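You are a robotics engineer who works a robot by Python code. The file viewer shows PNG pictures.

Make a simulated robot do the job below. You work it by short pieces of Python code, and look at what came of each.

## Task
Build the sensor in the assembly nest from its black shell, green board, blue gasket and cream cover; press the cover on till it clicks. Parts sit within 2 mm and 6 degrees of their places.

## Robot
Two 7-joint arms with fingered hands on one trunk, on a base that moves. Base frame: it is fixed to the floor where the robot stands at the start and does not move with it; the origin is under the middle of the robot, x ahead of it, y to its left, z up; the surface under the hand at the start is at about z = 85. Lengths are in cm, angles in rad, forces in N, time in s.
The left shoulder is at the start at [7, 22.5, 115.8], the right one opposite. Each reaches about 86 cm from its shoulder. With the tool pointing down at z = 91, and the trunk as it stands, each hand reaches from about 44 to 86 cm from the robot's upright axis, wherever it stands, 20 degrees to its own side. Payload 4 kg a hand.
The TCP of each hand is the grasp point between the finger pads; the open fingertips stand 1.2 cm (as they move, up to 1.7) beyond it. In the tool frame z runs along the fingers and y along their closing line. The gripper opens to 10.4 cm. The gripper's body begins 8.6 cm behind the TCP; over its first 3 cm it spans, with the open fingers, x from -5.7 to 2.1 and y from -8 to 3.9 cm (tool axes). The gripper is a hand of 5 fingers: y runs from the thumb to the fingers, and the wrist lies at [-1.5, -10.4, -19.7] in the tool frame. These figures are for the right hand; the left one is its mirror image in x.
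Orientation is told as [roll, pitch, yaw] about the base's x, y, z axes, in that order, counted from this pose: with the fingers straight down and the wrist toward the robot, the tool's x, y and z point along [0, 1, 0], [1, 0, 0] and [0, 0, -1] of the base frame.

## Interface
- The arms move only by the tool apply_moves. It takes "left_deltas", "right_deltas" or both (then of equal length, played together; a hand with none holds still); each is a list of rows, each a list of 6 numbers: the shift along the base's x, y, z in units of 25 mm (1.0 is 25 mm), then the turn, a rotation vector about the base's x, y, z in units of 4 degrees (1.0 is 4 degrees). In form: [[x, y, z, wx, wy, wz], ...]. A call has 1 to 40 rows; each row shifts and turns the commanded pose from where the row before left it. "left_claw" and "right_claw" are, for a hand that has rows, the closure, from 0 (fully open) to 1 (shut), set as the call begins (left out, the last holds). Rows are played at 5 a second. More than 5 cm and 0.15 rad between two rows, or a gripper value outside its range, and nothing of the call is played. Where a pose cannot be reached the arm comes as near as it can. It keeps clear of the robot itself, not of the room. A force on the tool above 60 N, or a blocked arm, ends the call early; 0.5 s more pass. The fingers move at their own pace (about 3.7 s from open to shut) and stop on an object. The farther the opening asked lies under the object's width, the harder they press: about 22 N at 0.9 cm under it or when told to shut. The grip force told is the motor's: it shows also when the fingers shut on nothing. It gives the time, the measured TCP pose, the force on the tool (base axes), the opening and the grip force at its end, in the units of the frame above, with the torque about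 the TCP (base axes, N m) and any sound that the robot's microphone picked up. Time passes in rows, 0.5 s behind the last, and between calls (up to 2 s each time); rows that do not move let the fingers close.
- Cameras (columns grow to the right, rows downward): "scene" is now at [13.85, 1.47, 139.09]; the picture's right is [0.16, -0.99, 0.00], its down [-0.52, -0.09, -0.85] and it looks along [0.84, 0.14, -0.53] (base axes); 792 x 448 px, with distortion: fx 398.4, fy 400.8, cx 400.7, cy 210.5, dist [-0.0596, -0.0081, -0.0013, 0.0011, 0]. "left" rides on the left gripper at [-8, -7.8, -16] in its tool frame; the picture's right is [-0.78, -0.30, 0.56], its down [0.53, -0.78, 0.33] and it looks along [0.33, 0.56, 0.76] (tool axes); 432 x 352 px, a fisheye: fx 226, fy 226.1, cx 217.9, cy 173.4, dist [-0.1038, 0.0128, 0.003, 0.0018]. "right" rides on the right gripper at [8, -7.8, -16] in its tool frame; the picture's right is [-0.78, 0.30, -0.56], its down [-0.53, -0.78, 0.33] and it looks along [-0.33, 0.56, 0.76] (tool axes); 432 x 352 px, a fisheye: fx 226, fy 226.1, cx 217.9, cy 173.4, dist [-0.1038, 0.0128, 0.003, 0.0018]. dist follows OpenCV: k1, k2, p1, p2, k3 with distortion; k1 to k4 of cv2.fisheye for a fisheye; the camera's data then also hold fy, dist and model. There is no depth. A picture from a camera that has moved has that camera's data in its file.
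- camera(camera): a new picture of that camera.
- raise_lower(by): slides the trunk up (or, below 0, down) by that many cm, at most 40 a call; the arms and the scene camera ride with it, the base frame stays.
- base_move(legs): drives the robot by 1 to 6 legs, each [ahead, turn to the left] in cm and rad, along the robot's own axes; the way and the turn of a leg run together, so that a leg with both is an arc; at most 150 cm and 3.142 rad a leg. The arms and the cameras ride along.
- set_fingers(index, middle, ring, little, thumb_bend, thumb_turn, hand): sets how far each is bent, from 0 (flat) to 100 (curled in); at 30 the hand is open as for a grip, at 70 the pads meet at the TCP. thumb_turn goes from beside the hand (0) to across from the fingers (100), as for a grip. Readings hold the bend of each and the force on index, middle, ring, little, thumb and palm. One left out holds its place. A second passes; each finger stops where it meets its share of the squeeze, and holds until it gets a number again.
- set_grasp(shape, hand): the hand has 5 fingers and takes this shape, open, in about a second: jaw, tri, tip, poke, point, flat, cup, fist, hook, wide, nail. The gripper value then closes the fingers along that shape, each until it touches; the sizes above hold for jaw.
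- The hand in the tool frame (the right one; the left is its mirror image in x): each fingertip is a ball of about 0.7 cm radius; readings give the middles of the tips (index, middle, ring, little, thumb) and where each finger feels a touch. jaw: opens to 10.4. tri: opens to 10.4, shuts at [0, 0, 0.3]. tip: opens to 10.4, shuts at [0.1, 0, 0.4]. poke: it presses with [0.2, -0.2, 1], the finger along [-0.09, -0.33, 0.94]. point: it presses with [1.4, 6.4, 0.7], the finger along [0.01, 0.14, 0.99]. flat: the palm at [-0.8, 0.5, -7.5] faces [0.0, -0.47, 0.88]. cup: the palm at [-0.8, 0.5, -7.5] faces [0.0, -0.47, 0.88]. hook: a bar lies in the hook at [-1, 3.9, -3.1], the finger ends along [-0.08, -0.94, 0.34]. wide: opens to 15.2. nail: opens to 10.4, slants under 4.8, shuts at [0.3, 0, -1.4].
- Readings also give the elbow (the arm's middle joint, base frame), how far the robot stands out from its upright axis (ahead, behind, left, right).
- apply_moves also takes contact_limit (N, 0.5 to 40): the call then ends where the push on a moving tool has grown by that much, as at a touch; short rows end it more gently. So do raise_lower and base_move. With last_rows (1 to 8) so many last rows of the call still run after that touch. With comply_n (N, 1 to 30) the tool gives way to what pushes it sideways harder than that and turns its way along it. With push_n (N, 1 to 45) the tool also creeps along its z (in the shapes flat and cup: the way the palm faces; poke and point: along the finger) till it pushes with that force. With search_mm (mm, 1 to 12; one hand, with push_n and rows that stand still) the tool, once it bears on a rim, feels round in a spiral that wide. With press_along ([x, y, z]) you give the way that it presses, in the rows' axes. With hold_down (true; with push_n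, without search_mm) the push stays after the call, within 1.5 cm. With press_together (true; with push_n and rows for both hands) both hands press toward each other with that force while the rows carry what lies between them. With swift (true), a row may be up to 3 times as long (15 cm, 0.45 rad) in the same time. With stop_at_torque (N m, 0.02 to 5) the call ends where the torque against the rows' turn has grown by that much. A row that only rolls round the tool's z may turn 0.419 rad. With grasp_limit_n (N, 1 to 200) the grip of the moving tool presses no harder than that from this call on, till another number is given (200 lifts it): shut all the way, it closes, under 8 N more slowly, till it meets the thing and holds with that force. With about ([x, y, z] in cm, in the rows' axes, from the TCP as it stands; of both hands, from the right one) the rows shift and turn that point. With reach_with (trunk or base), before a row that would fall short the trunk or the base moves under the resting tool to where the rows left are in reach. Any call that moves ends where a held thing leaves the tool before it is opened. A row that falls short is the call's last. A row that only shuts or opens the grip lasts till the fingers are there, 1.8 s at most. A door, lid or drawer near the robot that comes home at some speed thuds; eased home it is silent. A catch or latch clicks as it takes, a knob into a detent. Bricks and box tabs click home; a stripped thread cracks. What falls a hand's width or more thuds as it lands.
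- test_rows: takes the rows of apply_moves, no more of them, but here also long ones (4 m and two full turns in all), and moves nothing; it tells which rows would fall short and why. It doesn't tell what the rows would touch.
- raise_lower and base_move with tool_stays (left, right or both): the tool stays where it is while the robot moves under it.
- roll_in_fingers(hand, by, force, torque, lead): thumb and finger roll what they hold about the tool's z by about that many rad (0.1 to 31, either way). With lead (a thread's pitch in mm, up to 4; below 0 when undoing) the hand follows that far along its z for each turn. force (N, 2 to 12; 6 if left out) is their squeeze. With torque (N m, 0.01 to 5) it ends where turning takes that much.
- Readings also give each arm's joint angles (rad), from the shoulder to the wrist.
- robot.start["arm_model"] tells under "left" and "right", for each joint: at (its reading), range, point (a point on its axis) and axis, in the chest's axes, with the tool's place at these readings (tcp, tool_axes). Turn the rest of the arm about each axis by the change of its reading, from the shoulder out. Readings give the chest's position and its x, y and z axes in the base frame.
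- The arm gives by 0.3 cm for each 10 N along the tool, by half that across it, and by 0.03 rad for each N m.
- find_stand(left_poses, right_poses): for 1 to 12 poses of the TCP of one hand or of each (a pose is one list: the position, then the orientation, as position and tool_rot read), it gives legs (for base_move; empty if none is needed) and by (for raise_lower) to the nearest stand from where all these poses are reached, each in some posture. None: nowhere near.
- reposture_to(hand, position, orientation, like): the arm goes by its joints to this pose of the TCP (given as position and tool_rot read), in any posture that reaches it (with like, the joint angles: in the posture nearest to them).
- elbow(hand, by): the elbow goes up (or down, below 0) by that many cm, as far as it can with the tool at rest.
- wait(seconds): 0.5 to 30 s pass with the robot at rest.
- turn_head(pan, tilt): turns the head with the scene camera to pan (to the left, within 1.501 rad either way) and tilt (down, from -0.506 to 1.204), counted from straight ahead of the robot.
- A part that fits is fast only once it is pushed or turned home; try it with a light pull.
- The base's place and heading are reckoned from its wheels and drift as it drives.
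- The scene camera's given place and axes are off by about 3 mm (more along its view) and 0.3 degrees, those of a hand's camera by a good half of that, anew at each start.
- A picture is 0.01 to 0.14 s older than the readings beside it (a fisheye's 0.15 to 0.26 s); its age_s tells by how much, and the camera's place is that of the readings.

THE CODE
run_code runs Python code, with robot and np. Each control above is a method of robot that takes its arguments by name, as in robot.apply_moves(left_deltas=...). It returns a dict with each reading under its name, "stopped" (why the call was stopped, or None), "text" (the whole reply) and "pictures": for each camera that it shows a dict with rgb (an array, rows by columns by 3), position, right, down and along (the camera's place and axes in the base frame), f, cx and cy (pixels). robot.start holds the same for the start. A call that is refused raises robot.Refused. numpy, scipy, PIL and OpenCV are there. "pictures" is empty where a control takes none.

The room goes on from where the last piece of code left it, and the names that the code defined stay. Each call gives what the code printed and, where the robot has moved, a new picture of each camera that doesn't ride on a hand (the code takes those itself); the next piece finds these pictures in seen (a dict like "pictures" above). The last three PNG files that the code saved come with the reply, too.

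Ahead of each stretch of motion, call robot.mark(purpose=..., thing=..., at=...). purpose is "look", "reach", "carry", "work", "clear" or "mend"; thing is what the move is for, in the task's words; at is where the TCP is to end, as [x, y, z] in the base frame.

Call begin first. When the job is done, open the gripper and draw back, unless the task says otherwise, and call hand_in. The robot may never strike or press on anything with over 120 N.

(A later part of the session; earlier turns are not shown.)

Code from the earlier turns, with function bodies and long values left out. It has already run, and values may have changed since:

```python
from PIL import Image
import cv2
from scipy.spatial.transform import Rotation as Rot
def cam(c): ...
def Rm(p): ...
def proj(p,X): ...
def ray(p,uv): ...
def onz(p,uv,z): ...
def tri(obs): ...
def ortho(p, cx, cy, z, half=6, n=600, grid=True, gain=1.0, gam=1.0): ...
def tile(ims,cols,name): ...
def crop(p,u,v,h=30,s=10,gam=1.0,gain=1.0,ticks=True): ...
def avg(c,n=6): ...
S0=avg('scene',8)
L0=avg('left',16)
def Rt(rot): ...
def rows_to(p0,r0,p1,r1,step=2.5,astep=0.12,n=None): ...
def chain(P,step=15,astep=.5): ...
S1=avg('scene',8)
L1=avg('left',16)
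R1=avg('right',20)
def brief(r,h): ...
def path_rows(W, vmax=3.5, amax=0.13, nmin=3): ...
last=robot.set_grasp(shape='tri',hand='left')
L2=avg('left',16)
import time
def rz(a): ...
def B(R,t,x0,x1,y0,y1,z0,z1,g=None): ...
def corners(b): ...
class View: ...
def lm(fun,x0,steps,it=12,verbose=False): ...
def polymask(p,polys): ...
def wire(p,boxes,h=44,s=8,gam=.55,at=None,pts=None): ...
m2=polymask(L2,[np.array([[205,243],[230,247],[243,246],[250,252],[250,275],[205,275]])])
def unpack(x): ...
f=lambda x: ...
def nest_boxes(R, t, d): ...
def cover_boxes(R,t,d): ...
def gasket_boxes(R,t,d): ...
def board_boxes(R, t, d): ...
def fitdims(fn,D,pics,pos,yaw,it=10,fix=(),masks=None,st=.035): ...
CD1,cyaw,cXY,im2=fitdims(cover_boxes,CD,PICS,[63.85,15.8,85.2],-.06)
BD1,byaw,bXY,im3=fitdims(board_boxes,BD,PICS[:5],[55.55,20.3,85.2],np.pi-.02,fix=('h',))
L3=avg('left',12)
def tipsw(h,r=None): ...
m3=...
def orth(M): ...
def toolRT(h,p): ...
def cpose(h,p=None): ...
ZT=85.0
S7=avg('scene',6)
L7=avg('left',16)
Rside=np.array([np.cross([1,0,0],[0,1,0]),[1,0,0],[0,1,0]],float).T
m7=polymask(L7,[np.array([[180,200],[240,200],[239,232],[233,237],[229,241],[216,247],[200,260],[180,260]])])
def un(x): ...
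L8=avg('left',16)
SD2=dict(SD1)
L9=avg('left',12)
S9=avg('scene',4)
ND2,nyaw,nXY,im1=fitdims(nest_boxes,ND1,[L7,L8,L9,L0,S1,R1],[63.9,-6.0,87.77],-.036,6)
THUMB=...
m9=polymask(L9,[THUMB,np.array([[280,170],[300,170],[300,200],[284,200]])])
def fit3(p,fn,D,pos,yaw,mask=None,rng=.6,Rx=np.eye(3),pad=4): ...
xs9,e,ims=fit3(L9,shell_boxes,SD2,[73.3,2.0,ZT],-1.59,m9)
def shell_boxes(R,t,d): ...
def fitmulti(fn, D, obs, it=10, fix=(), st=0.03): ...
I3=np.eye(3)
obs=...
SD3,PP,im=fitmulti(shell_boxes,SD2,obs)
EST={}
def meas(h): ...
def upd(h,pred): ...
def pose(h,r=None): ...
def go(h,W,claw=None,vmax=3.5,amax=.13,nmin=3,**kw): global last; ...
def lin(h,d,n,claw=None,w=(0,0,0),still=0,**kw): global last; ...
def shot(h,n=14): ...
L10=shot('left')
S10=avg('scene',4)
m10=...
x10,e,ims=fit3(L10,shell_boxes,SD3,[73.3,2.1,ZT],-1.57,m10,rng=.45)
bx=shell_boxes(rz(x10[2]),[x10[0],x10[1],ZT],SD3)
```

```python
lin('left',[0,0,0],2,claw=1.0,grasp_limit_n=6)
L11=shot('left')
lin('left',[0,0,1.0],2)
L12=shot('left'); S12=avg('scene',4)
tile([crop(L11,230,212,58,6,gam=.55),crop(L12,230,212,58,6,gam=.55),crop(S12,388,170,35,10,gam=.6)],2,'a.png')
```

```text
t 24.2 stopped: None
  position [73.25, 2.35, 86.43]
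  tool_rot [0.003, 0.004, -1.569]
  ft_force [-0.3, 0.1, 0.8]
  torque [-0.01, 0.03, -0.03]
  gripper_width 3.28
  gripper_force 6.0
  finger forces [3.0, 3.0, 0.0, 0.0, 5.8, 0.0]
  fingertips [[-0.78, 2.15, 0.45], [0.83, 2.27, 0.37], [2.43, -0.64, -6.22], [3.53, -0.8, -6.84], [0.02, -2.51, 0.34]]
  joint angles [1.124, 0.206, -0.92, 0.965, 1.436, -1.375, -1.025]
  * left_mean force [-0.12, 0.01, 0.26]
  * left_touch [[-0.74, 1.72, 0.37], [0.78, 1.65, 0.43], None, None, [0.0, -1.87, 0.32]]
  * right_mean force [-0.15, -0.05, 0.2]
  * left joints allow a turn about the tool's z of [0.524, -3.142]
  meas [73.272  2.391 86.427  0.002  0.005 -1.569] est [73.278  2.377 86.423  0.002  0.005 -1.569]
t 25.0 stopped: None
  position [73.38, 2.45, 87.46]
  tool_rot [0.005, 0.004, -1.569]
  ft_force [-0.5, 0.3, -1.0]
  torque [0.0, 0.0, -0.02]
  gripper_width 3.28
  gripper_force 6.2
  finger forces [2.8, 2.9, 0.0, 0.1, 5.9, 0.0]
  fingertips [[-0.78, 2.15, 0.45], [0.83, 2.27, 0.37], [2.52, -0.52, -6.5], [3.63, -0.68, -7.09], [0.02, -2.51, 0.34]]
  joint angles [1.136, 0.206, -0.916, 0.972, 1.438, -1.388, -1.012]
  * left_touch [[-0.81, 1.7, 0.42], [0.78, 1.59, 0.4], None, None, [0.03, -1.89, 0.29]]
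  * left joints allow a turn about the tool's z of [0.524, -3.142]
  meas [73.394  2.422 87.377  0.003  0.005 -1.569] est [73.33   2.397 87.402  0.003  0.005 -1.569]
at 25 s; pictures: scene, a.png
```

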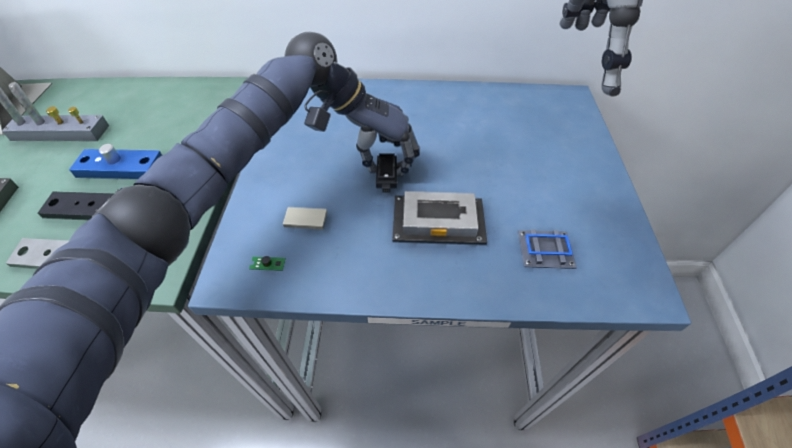

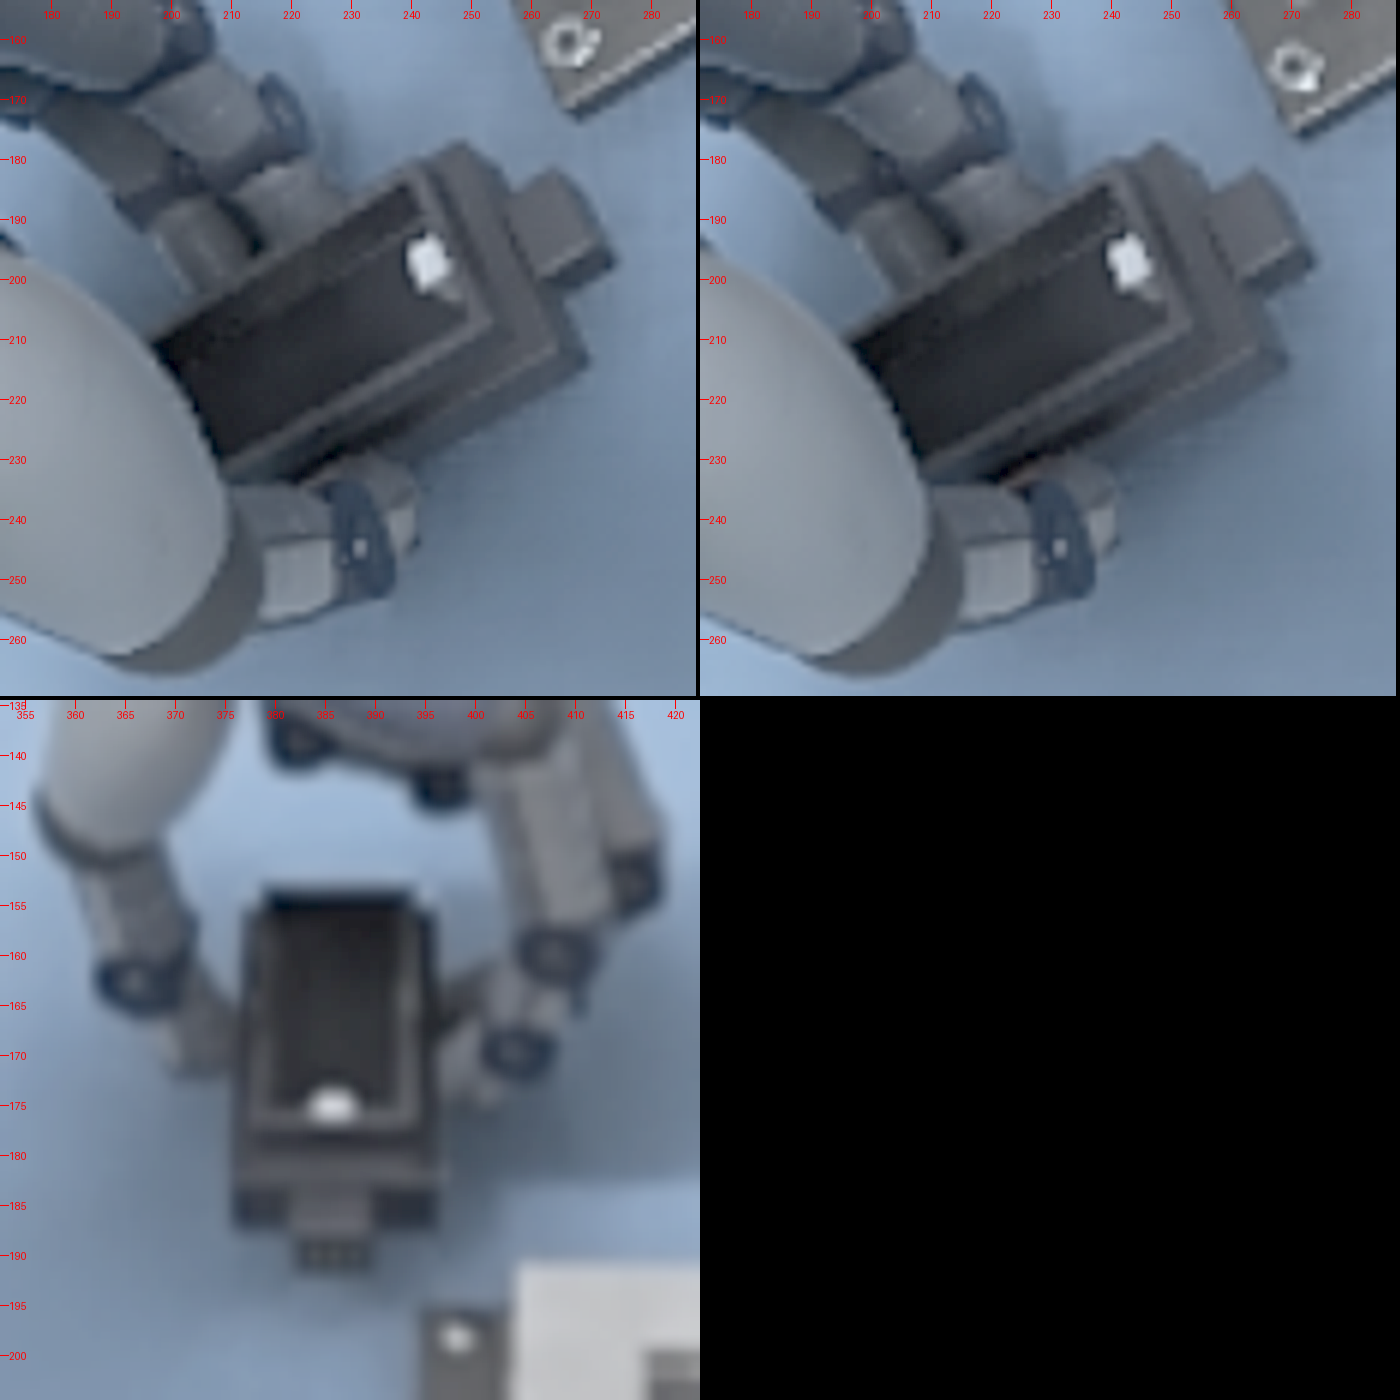

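```python
robot.mark(purpose='carry',thing='black shell',at=[63.75,-5.85,89.0])
go('left',[[73.3,2.4,91.6,0,0,-1.5],[65,-4.8,91.8,0,0,-.2],[63.75,-5.85,90.0,0,0,-.025]],vmax=2.0,amax=.12)
L13=shot('left'); S13=avg('scene',6); R13=avg('right',14)
tile([crop(L13,236,212,80,5,gam=.7),crop(S13,440,205,50,8,gam=.7)],2,'a.png')
```

```text
16 rows
t 28.7 stopped: None
  position [63.5, -5.95, 90.07]
  tool_rot [-0.002, -0.003, -0.026]
  ft_force [0.3, -0.1, -0.1]
  torque [0.02, 0.01, -0.02]
  gripper_width 3.28
  gripper_force 6.2
  finger forces [2.9, 2.9, 0.0, 0.1, 5.8, 0.1]
  fingertips [[-0.78, 2.15, 0.45], [0.83, 2.27, 0.37], [2.52, -0.52, -6.5], [3.73, -0.5, -7.07], [0.02, -2.51, 0.34]]
  joint angles [0.967, 0.086, -1.1, 1.724, 0.337, -1.768, 1.127]
  * left_touch [[-0.76, 1.76, 0.42], [0.73, 1.69, 0.4], None, None, [-0.01, -1.88, 0.23]]
  * left joints allow a turn about the tool's z of [2.967, -1.92]
  meas [63.62  -5.943 90.013 -0.003 -0.003 -0.028] est [63.691 -5.892 90.006 -0.003 -0.003 -0.028]
at 29 s; pictures: scene, a.png
```

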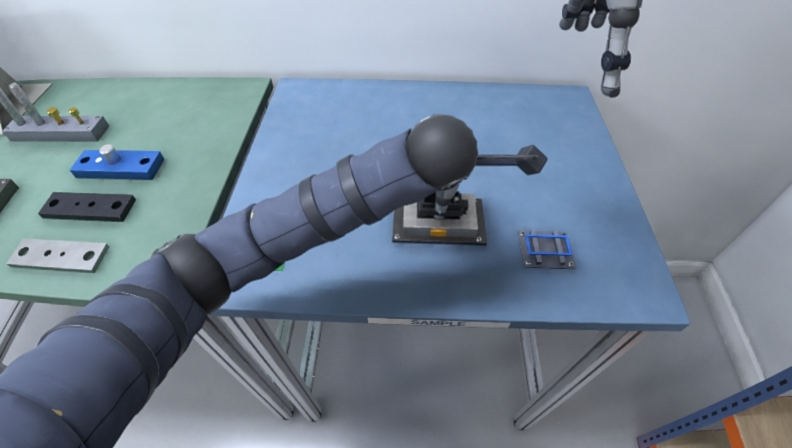

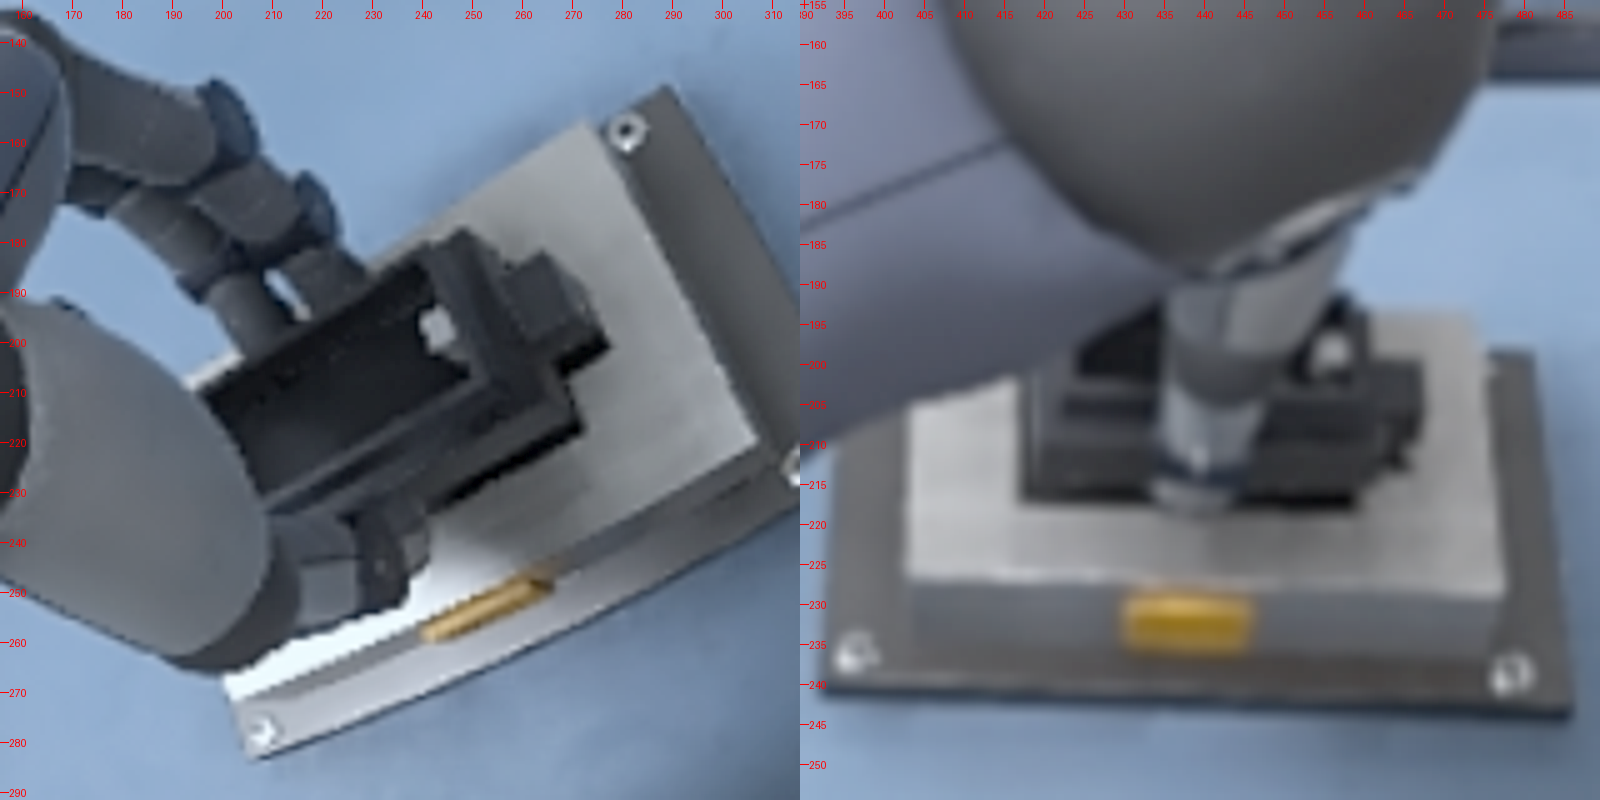

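```python
ZN=87.75
m13=polymask(L13,[np.array([[140,180],[172,190],[192,205],[204,219],[211,233],[222,232],[234,227],[241,231],[244,244],[238,255],[212,262],[200,269],[140,280]]),np.array([[140,125],[210,140],[225,168],[231,186],[222,192],[203,205],[196,200],[140,190]])])
def fitpair(p,mask,fa,Da,pa,ya,fb,Db,pb,yb,pad=4,freez=False,extra=None):
    def bx(x):
        L=fa(rz(x[2]),[x[0],x[1],pa[2]],Da)
        Rb=rz(x[5]) if not freez else rz(x[5])@Rot.from_euler('xy',x[6:8]).as_matrix()
        return L+[b[:4]+('B'+str(b[4]),) for b in fb(Rb,[x[3],x[4],pb[2]],Db)]
    x0=[pa[0],pa[1],ya,pb[0],pb[1],yb]+([0,0] if freez else [])
    V=View(p,bx(x0),mask=mask,pad=pad,sig=.75 if p['model']=='radial' else .5)
    x,sd,e=lm(lambda x:V.res(bx(x)),x0,[.04,.04,.008,.04,.04,.012]+([.02,.02] if freez else []))
    print('fixed',x[:3],'held',x[3:],'move by',x[:3]-x[3:6],round(e,1))
    return x,V.show(bx(x),gam=.7)
q=pose('left')
x13,im=fitpair(L13,m13,nest_boxes,ND2,[63.9,-6.05,ZN],-.034,shell_boxes,SD3,[q[0]+.15,q[1]-.2,q[2]-1.42],-.036)
mS=polymask(S13,[np.array([[380,150],[480,150],[470,180],[458,186],[449,200],[447,215],[442,221],[434,221],[432,196],[415,202],[380,214]])])
x,im2=fitpair(S13,mS,nest_boxes,ND2,[63.93,-5.83,ZN],-.036,shell_boxes,SD3,[63.9,-5.9,q[2]-1.42],-.036)
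q2=L12['est']; x,e,im3=fit3(L12,shell_boxes,SD3,[q2[0]-.2,q2[1]-.15,q2[2]-1.42],-1.58,m13,rng=.15)
print('in hand',(np.array([x[0],x[1],q2[2]-1.42])-q2[:3])@Rt(q2[3:]),x[2]-q2[5],'now',(np.array([x13[3],x13[4],q[2]-1.42])-q[:3])@Rt(q[3:]),x13[5]-q[5])
tile(im+im2+im3+[crop(R13,*proj(R13,[63.9,-6,88]),30,7)],4,'a.png')
```

```text
fixed [63.792 -5.959 -0.036] held [63.789 -6.149 -0.014] move by [ 0.002  0.19  -0.022] 24.4
fixed [63.91  -5.847 -0.038] held [63.867 -6.053 -0.022] move by [ 0.043  0.206 -0.017] 13.8
in hand [-0.257  0.124  1.419] 0.00375044406327274 now [-0.25   0.101  1.421] 0.01321553920150398
at 29 s; pictures: a.png
```

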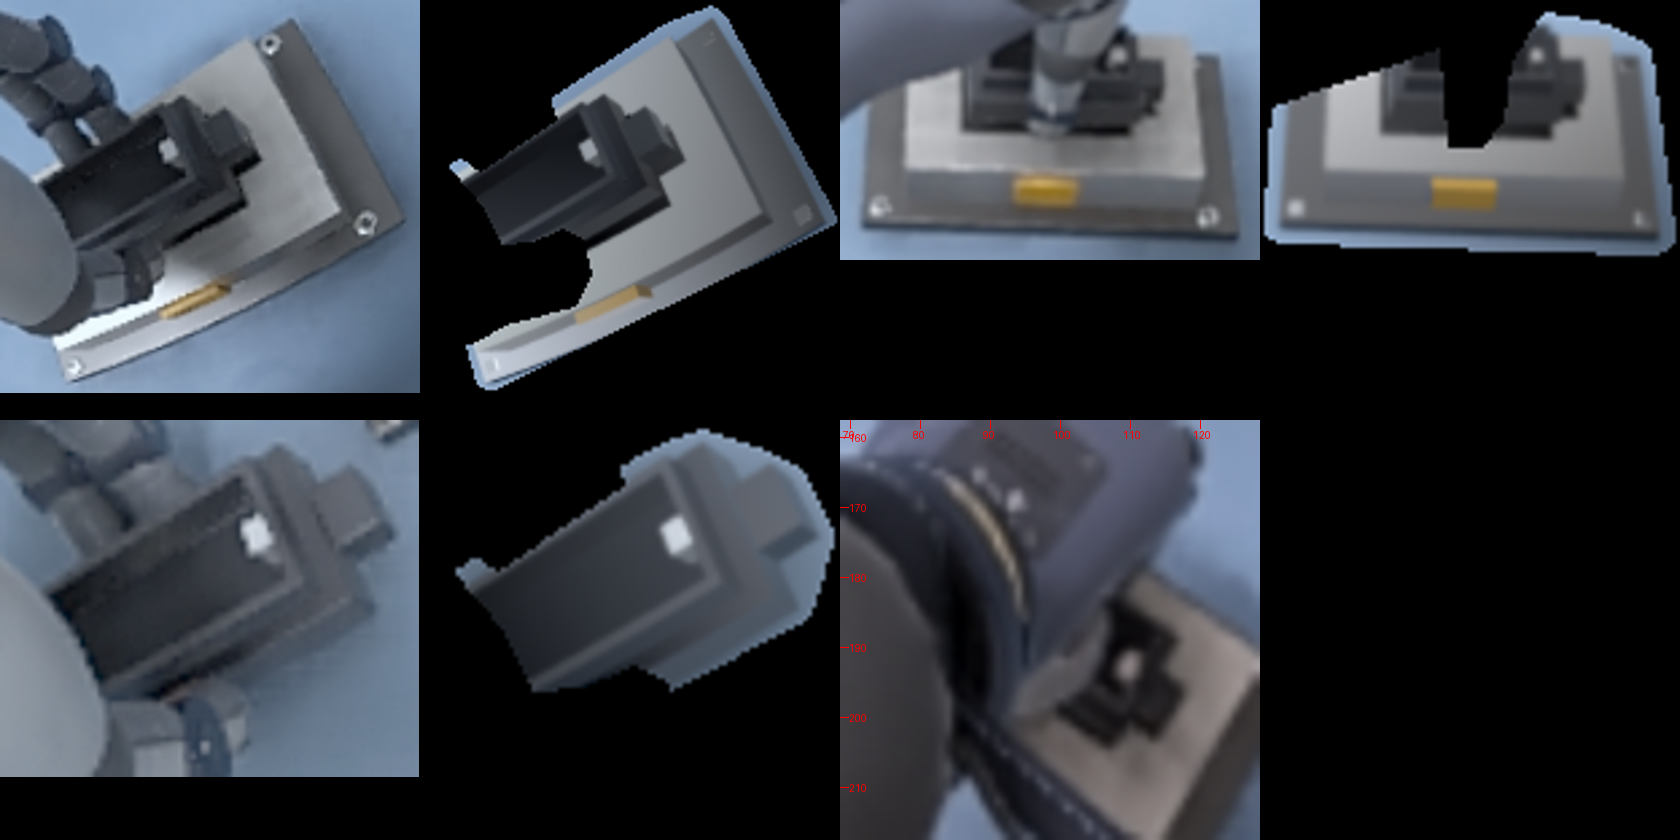

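```python
def seq(h,segs,claw=None,**kw):
    # segs: (dx,dy,dz,dyaw,n)
    global last
    rows=[]; tot=np.zeros(6)
    for dx,dy,dz,dw,n in segs:
        rows+=[[float(dx)/n/2.5,float(dy)/n/2.5,float(dz)/n/2.5,0,0,float(dw)/n/np.radians(4)]]*n; tot+=[dx,dy,dz,0,0,dw]
    a={h+'_deltas':rows}
    if claw is not None: a[h+'_claw']=float(claw)
    last=robot.apply_moves(**a,**kw); brief(last,h); upd(h,None if 'push_n' in kw else pose(h)+tot); return last
seq('left',[(.02,.2,-.5,-.017,2),(0,0,-.75,0,6)],contact_limit=2.5)
L14=shot('left'); S14=avg('scene',6)
tile([crop(L14,240,212,57,7,gam=.7),crop(S14,440,205,40,10,gam=.7)],2,'a.png')
q=pose('left')
x14,im=fitpair(L14,m13,nest_boxes,ND2,[63.8,-5.96,ZN],-.036,shell_boxes,SD3,[q[0]+.1,q[1]-.25,q[2]-1.42],-.036)
```

```text
t 30.6 stopped: stopped in row 7 (left hand): the force on the tool changed by as much as was asked; the commanded pose now lies on the row's line, as far along as the tool got
  position [63.61, -5.77, 89.15]
  tool_rot [-0.001, -0.002, -0.043]
  ft_force [-1.6, 1.2, 0.8]
  torque [0.0, 0.06, 0.01]
  gripper_width 3.28
  gripper_force 6.0
  finger forces [2.8, 2.5, 0.0, 0.1, 6.8, 0.0]
  fingertips [[-0.78, 2.15, 0.45], [0.81, 2.18, 0.29], [2.52, -0.52, -6.5], [3.73, -0.5, -7.07], [-0.18, -2.44, 0.26]]
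  joint angles [0.967, 0.105, -1.119, 1.724, 0.349, -1.738, 1.131]
  * left_touch [[-0.7, 1.67, 0.41], [0.81, 1.6, 0.27], None, None, [-0.09, -2.03, 0.32]]
  * left joints allow a turn about the tool's z of [2.967, -1.92]
  * stopped in row 7 (left hand) the force on the tool changed by as much as was asked; the commanded pose now lies on the row's line, as far along as the tool got
  meas [63.659 -5.752 89.257 -0.002 -0.002 -0.042] est [63.659 -5.752 89.257 -0.002 -0.002 -0.042]
fixed [63.885 -5.964 -0.077] held [63.746 -5.928 -0.006] move by [ 0.139 -0.036 -0.071] 23.5
at 31 s; pictures: scene, a.png
```

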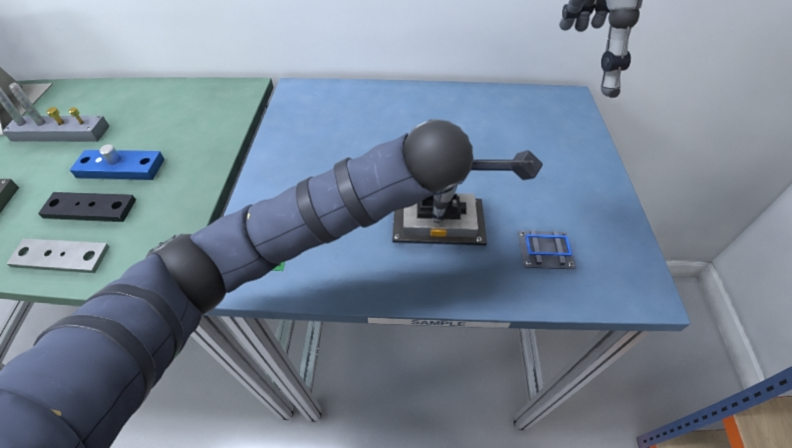

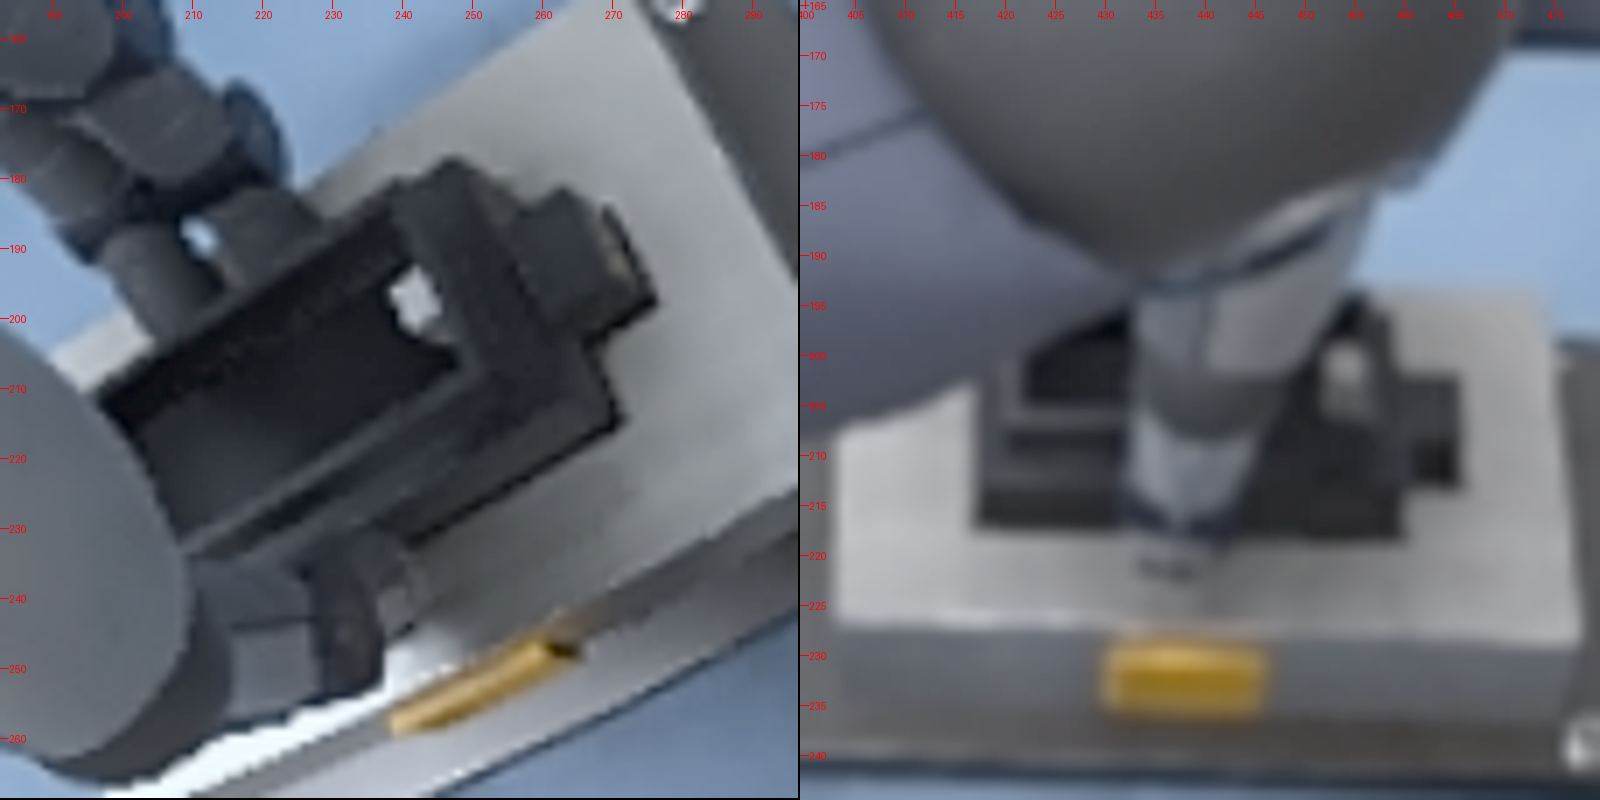

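```python
def hp(s,a):
    m=s.m.astype(float)
    if not hasattr(s,'mb'): s.mb=np.maximum(cv2.GaussianBlur(m,(0,0),2.0),1e-3)
    return a-cv2.GaussianBlur(a*m[...,None],(0,0),2.0).reshape(a.shape)/s.mb[...,None]
def resH(s,boxes,pos=None,Rc=None):
    lab,n=s.labels(boxes,pos,Rc)
    if not hasattr(s,'pix'):
        yy,xx=np.mgrid[0:s.h*s.ss,0:s.w*s.ss]; s.pix=((yy//s.ss)*s.w+xx//s.ss).ravel()
    if not hasattr(s,'wt'):
        s.wt=((cv2.GaussianBlur(s.img.mean(2),(0,0),1.5)+12)/128)[s.m]**(-.7); s.ih=hp(s,s.img)[s.m]*s.wt[:,None]
    C=np.bincount(lab.ravel().astype(np.int64)*(s.h*s.w)+s.pix,minlength=n*s.h*s.w).reshape(n,s.h,s.w)/s.ss**2
    cols=[];reg=[]
    for k in range(n):
        if C[k].max()==0: continue
        c=cv2.GaussianBlur(C[k],(0,0),s.sig,borderType=cv2.BORDER_REPLICATE)
        cols+=[c,c*s.x,c*s.y]; reg+=[1e-2,.2,.2]
    A=hp(s,np.stack(cols,-1))[s.m]*s.wt[:,None]
    co=np.linalg.solve(A.T@A+np.diag(reg),A.T@s.ih); d=(A@co-s.ih).ravel()
    return np.sign(d)*np.sqrt(2*36*(np.sqrt(1+d*d/36)-1))
View.resH=resH
def R6(x): return Rot.from_euler('xyz',x[3:6]).as_matrix()
def nest_top(R,t,d): return nest_boxes(R,t,d)[:9]
def fit6(p,mask,items,free,pad=4,it=12,cover=None):
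    # items: [fn,D,x6]; free: list of index lists
    X=[np.array(i[2],float) for i in items]
    def un(v):
        Y=[x.copy() for x in X]; k=0
        for y,f in zip(Y,free): y[list(f)]=v[k:k+len(f)]; k+=len(f)
        return Y
    def bx(Y,sel=None): return sum([[b[:4]+(str(j)+str(b[4]),) for b in it_[0](R6(y),y[:3],it_[1])] for j,(it_,y) in enumerate(zip(items,Y)) if sel is None or j in sel],[])
    V=View(p,bx(X,cover),mask=mask,pad=pad,sig=.75 if p['model']=='radial' else .5)
    v0=np.concatenate([x[list(f)] for x,f in zip(X,free)]); st=np.concatenate([np.array([.04,.04,.06,.025,.025,.012])[list(f)] for f in free])
    v,sd,e=lm(lambda v:V.resH(bx(un(v))),v0,st,it)
    Y=un(v)
    for y in Y: print('  ',y)
    print('   e',round(e,2))
    return Y,V.show(bx(Y),gam=.6)
ims=[]
for p in (L13,L14):
    q=p['est']; print('tool',q)
    Y,im=fit6(p,m13,[[nest_boxes,ND2,[63.72,-6.05,87.95,0,0,-.036]],[shell_boxes,SD3,[q[0]+.1,q[1]-.25,q[2]-1.42,0,0,q[5]+.01]]],[(0,1,2,5),(0,1,3,4,5)]); ims+=im
mS14=polymask(S13,[np.array([[380,150],[480,150],[470,180],[458,189],[448,204],[446,218],[442,224],[432,224],[430,197],[415,205],[380,217]])])
for p,m,z in ((S13,mS,88.58),(S14,mS14,87.84)):
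    Y,im=fit6(p,m,[[nest_boxes,ND2,[63.75,-5.83,87.95,0,0,-.036]],[shell_boxes,SD3,[63.85,-5.95,z,0,0,-.03]]],[(0,1,5),(0,1,3)]); ims+=im
tile(ims,4,'a.png')
```

```text
tool [63.691 -5.892 90.006 -0.003 -0.003 -0.028]
   [63.833 -5.932 87.761  0.     0.    -0.031]
   [63.749 -6.11  88.586  0.012  0.018 -0.011]
   e 6.06
tool [63.659 -5.752 89.257 -0.002 -0.002 -0.042]
   [63.75  -5.96  87.745  0.     0.    -0.032]
   [63.71  -5.969 87.837 -0.019  0.009 -0.011]
   e 6.02
   [63.798 -5.84  87.95   0.     0.    -0.034]
   [63.885 -6.038 88.58   0.002  0.    -0.03 ]
   e 5.17
   [63.793 -5.833 87.95   0.     0.    -0.034]
   [63.949 -5.848 87.84  -0.018  0.    -0.03 ]
   e 4.81
at 31 s; pictures: a.png
```

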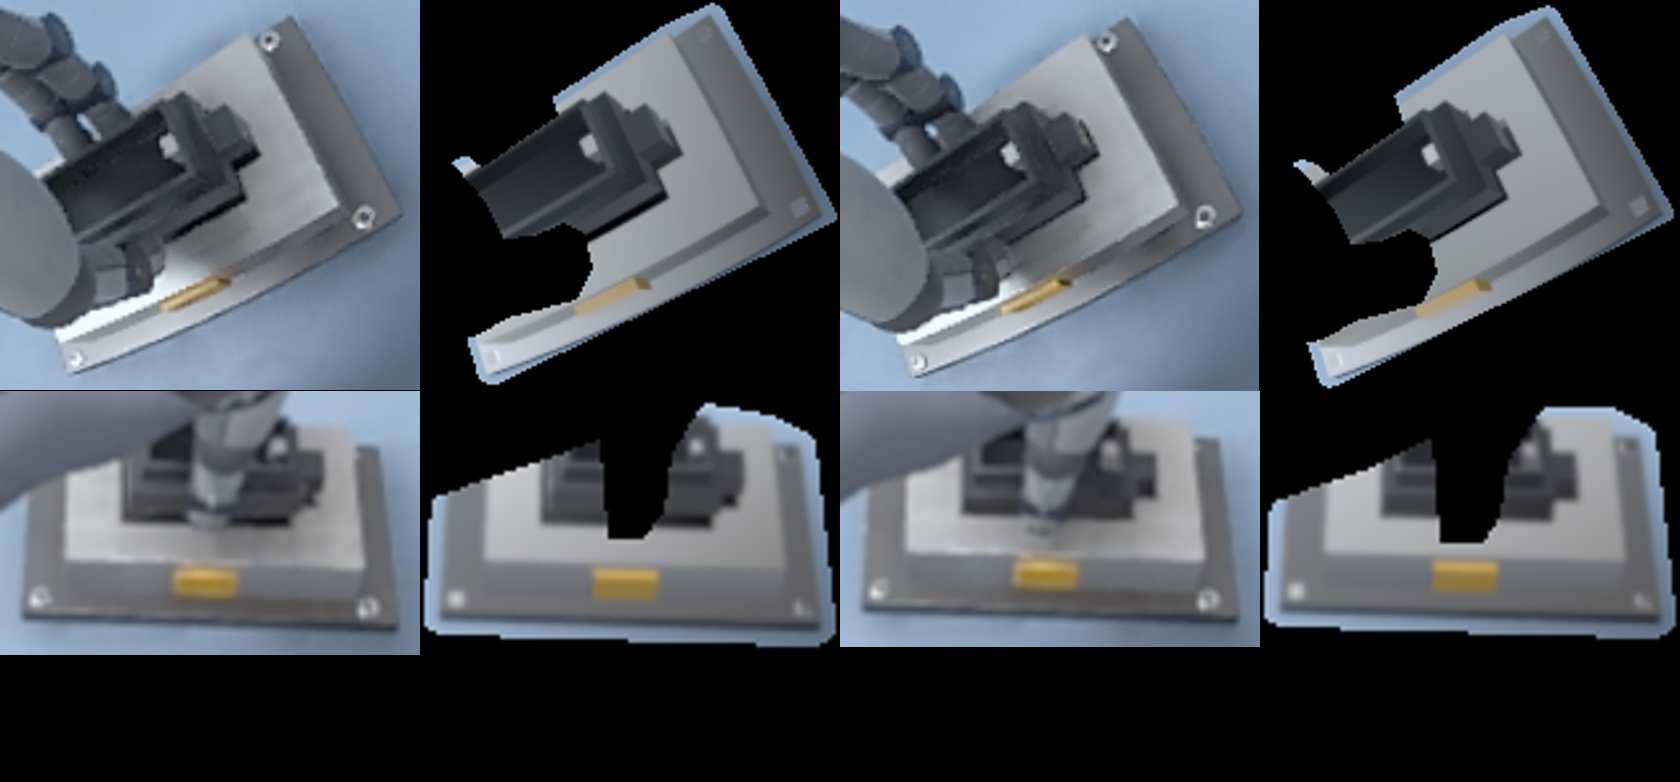

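```python
seq('left',[(0,0,0,-.01,1),(0,0,0,0,2)],claw=.52)
L15=shot('left'); S15=avg('scene',6)
tile([crop(L15,240,212,57,7,gam=.7),crop(S15,440,205,40,10,gam=.7)],2,'a.png')
m15=polymask(L13,[np.array([[140,180],[172,190],[192,203],[204,217],[212,233],[214,243],[232,238],[243,239],[247,252],[241,265],[212,268],[200,272],[140,280]]),np.array([[140,125],[210,140],[228,172],[228,188],[215,193],[205,199],[196,200],[140,190]])])
Y,im=fit6(L15,m15,[[nest_boxes,ND2,[63.75,-5.96,87.75,0,0,-.032]],[shell_boxes,SD3,[63.75,-5.96,87.25,0,0,-.03]]],[(0,1,5),(0,1,2,3,4,5)])
tile(im,2,'b.png')
```

```text
t 31.6 stopped: None
  position [63.63, -5.78, 89.14]
  tool_rot [-0.004, -0.002, -0.051]
  ft_force [-0.4, 0.1, 0.1]
  torque [0.0, 0.02, 0.01]
  gripper_width 4.84
  gripper_force 0.1
  finger forces [0.0, 0.0, 0.0, 0.0, 0.0, 0.0]
  fingertips [[-0.88, 3.15, 0.4], [0.89, 3.12, 0.39], [2.52, -0.67, -6.06], [3.62, -0.68, -6.72], [0.0, -3.47, 0.28]]
  joint angles [0.967, 0.106, -1.119, 1.724, 0.353, -1.733, 1.124]
  * left_mean force [0.32, 0.2, 0.03]
  * right_mean force [-0.02, 0.17, 0.09]
  * left joints allow a turn about the tool's z of [2.967, -1.92]
  meas [63.655 -5.716 89.227 -0.003 -0.003 -0.051] est [63.657 -5.736 89.244 -0.003 -0.003 -0.051]
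   [63.734 -5.936 87.75   0.     0.    -0.033]
   [63.843 -5.932 87.153 -0.016  0.004 -0.03 ]
   e 6.12
at 32 s; pictures: scene, a.png, b.png
```

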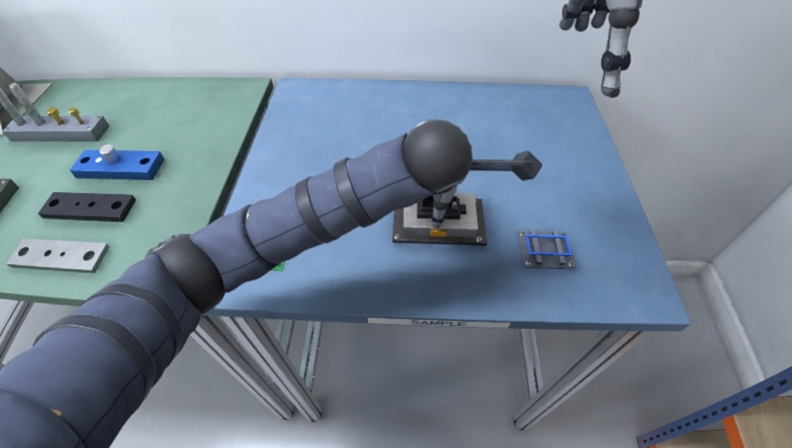

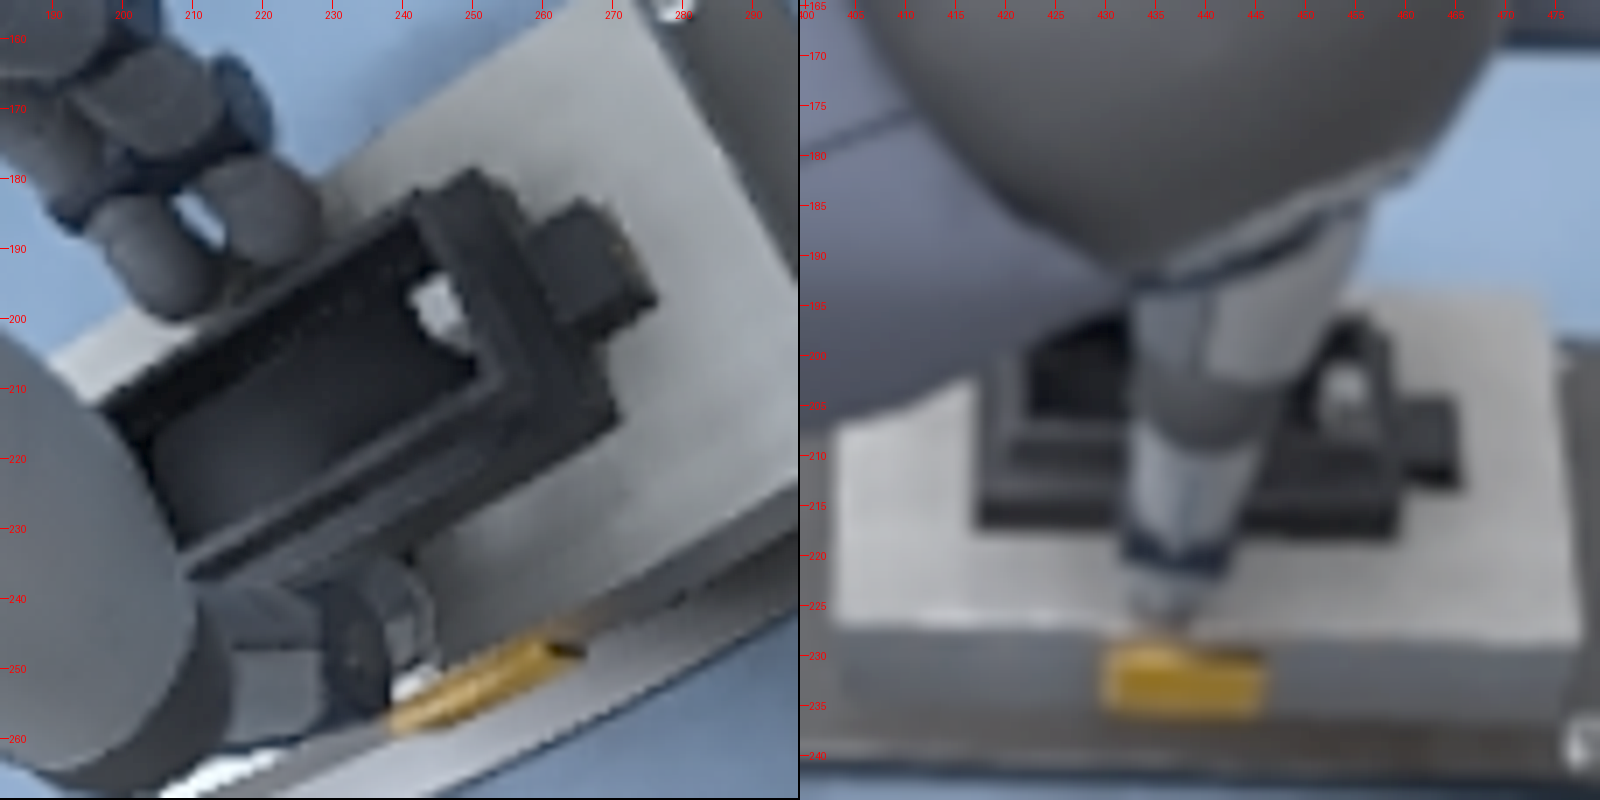

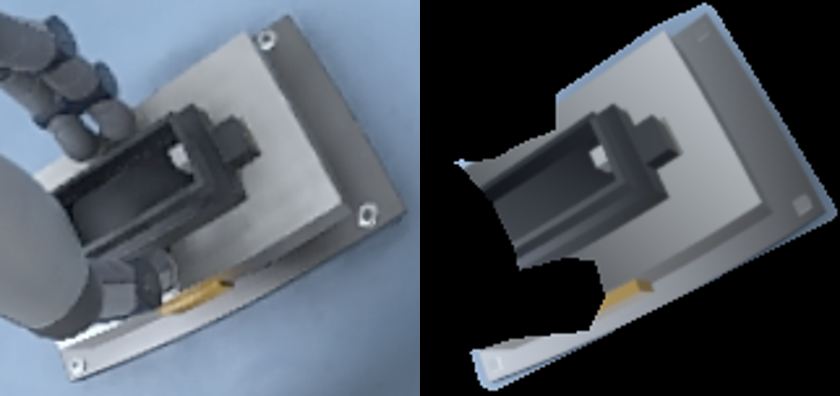

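```python
q=pose('left')
W=[[q[0],q[1],96,0,0,-.05],[56.5,17,96,0,0,1.3],[55.4,20.2,91,0,0,1.535]]
t=robot.test_rows(left_deltas=path_rows([q]+W,3.5,.13))['text']; print(t)
if t.startswith('every'):
    robot.mark(purpose='reach',thing='green board',at=[55.4,20.2,86.5])
    go('left',W,claw=.4)
    last=robot.set_grasp(shape='tip',hand='left'); brief(last,'left'); print(last['left_elbow'])
    L16=shot('left'); S16=avg('scene',6); R16=avg('right',14)
    tile([Image.fromarray(L16['rgb']).resize((736,600),Image.BICUBIC),crop(L16,*proj(L16,[55.4,20.2,85.4]),37,8,gam=.8),crop(S16,440,208,42,7,gam=.6),crop(R16,*proj(R16,[63.9,-6,88]),25,12,gam=.6)],2,'a.png')
```

```text
every row is in reach
left fingertips at the last pose, as now bent (base frame): [[56.5, 23.3, 90.6], [54.7, 23.3, 90.6], [53.0, 19.6, 97.1], [51.9, 19.6, 97.7], [55.4, 16.7, 90.7]]
16 rows
t 35.2 stopped: None
  position [55.48, 20.27, 90.83]
  tool_rot [-0.001, 0.004, 1.535]
  ft_force [-0.9, -0.2, -0.5]
  torque [-0.01, 0.0, 0.01]
  gripper_width 6.18
  gripper_force 0.0
  finger forces [0.1, 0.0, 0.0, 0.1, 0.0, 0.0]
  fingertips [[-0.83, 3.82, 0.42], [0.86, 3.87, 0.41], [2.48, -0.68, -5.6], [3.67, -0.79, -6.21], [-0.04, -3.91, 0.23]]
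  joint angles [1.759, 0.56, -1.963, 1.99, 1.466, -1.868, 2.929]
  * left joints allow a turn about the tool's z of [2.269, 0.0]
  meas [55.442 20.32  90.792 -0.001  0.005  1.534] est [55.419 20.254 90.906 -0.001  0.005  1.534]
t 36.1 stopped: None
  position [55.48, 20.23, 90.84]
  tool_rot [0.001, 0.006, 1.533]
  ft_force [0.0, -0.9, -1.0]
  torque [0.02, -0.03, -0.02]
  gripper_width 9.32
  gripper_force 0.0
  finger forces [0.0, 0.0, 0.0, 0.1, 0.0, 0.1]
  fingertips [[0.01, 5.77, 0.26], [0.87, -0.29, -4.43], [2.48, -0.68, -5.6], [3.67, -0.79, -6.21], [-0.06, -5.94, 0.24]]
  joint angles [1.758, 0.56, -1.962, 1.99, 1.466, -1.869, 2.927]
[46.35, 38.63, 120.54]
at 36 s; pictures: scene, a.png
```

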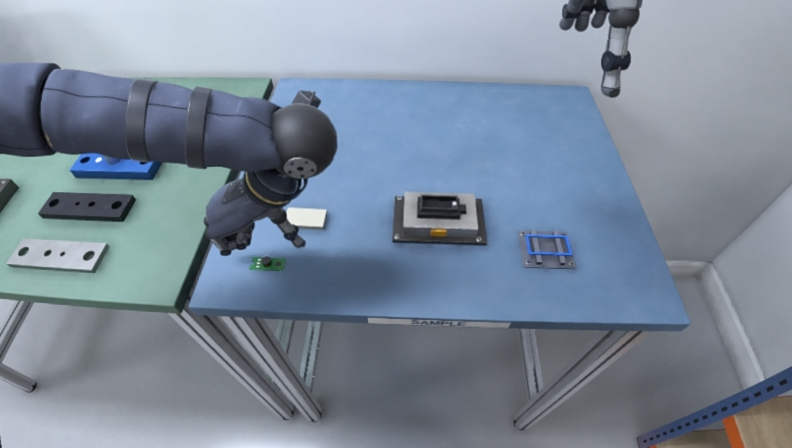

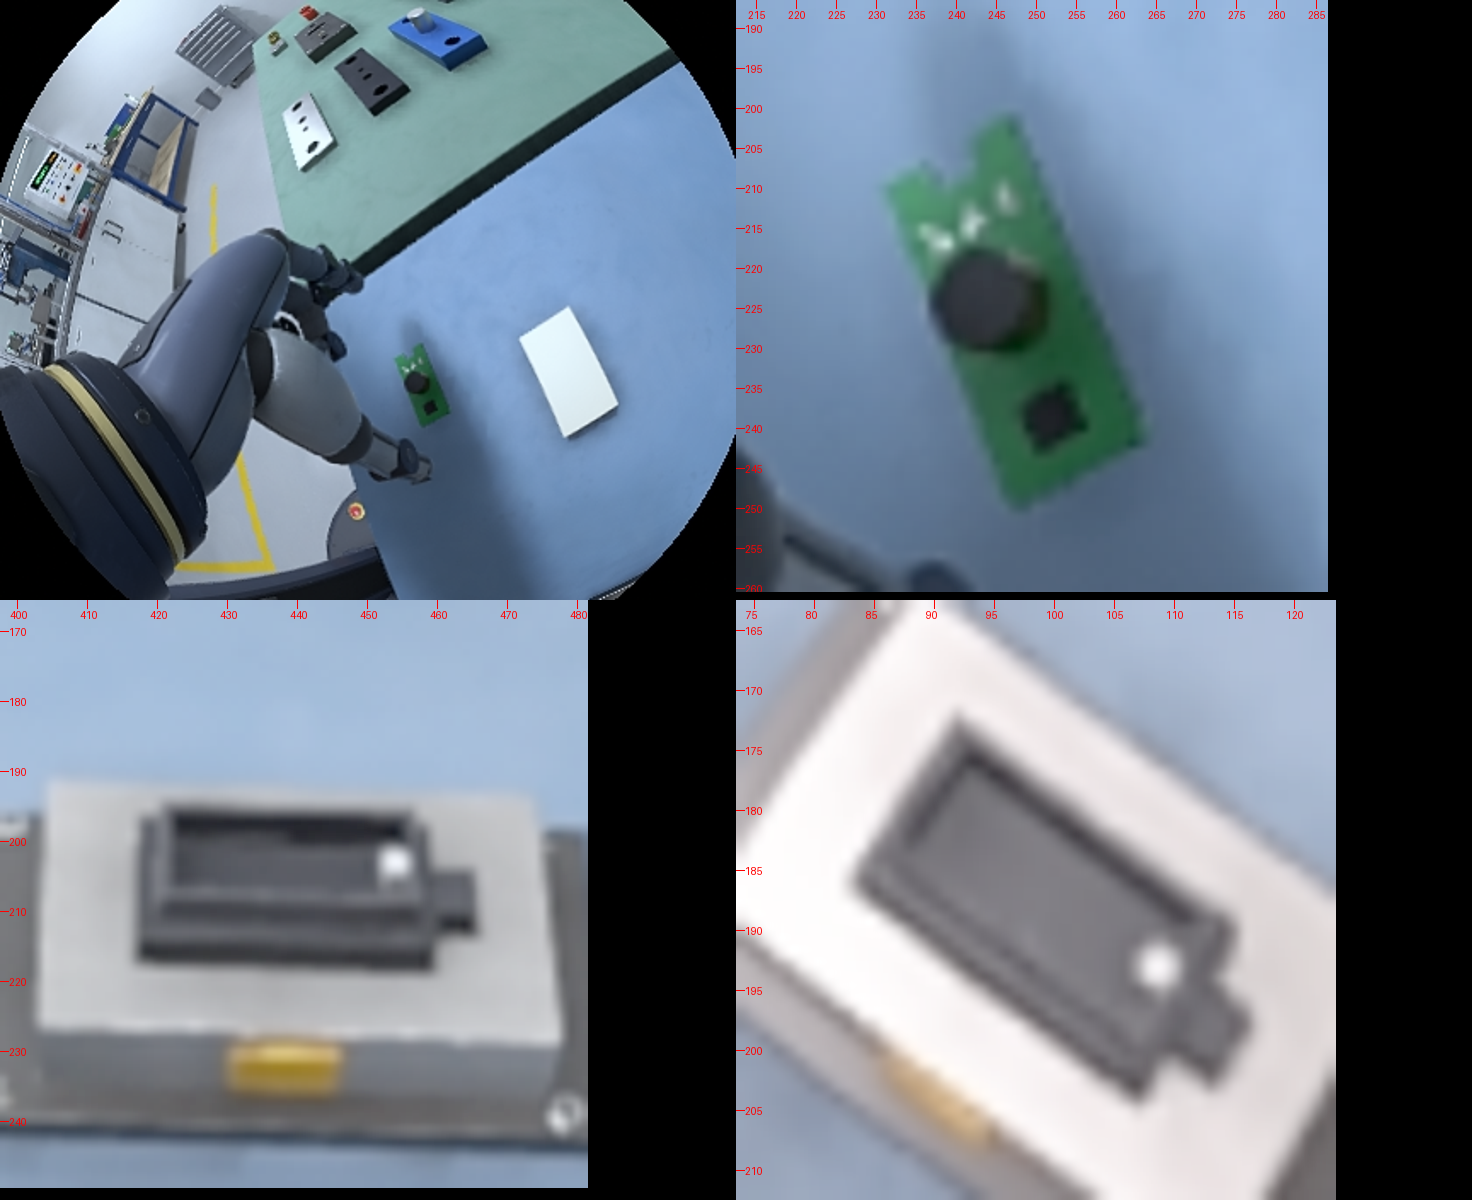

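```python
t0=time.time()
def edge_mask(p):
    return cv2.dilate((p['rgb'].max(2)<6).astype(np.uint8),np.ones((5,5),np.uint8))>0
def near(p,fn,D,pos,yaw,m=None):
    x,e,_=fit3(p,fn,D,pos,yaw,m,rng=.45); return [x[0],x[1],pos[2]],x[2]
bp=[L16,S16,L1,S0,L0]
obs=[(p,)+near(p,board_boxes,BD1,[55.5,20.3,ZT],3.10)+(None,I3) for p in bp]
BD2,bP,im1=fitmulti(board_boxes,BD1,obs,fix=('h',))
cp=[L16,L8,L10,L1,S1,R1,S0]
obs=[(p,)+near(p,cover_boxes,CD1,[63.95,15.8,ZT],-.057,edge_mask(p))+(edge_mask(p),I3) for p in cp]
CD2,cP,im2=fitmulti(cover_boxes,CD1,obs)
tile(im1+im2,6,'a.png'); print(time.time()-t0)
```

```text
{'a': 2.56, 'b': 1.08, 'h': 0.16, 'nb': 0.4, 'nl': 0.48, 'cr': 0.68, 'ch': 1.14, 'cy': 0.0, 'q': 0.41, 'qy': 1.6, 'py': -1.46, 'px': 0.61} 7.6
[[54.915 20.409  3.111]
 [55.478 20.407  3.102]
 [55.406 20.23   3.104]
 [55.749 20.594  3.104]
 [55.574 20.21   3.101]]
{'a': 3.32, 'b': 1.79, 'h': 0.65} 7.3
[[63.385 15.921 -0.057]
 [63.829 15.424 -0.063]
 [63.643 15.379 -0.056]
 [63.939 15.741 -0.06 ]
 [64.122 15.88  -0.053]
 [63.892 15.562 -0.061]
 [64.424 16.039 -0.058]]
3.290304183959961
at 36 s; pictures: a.png
```

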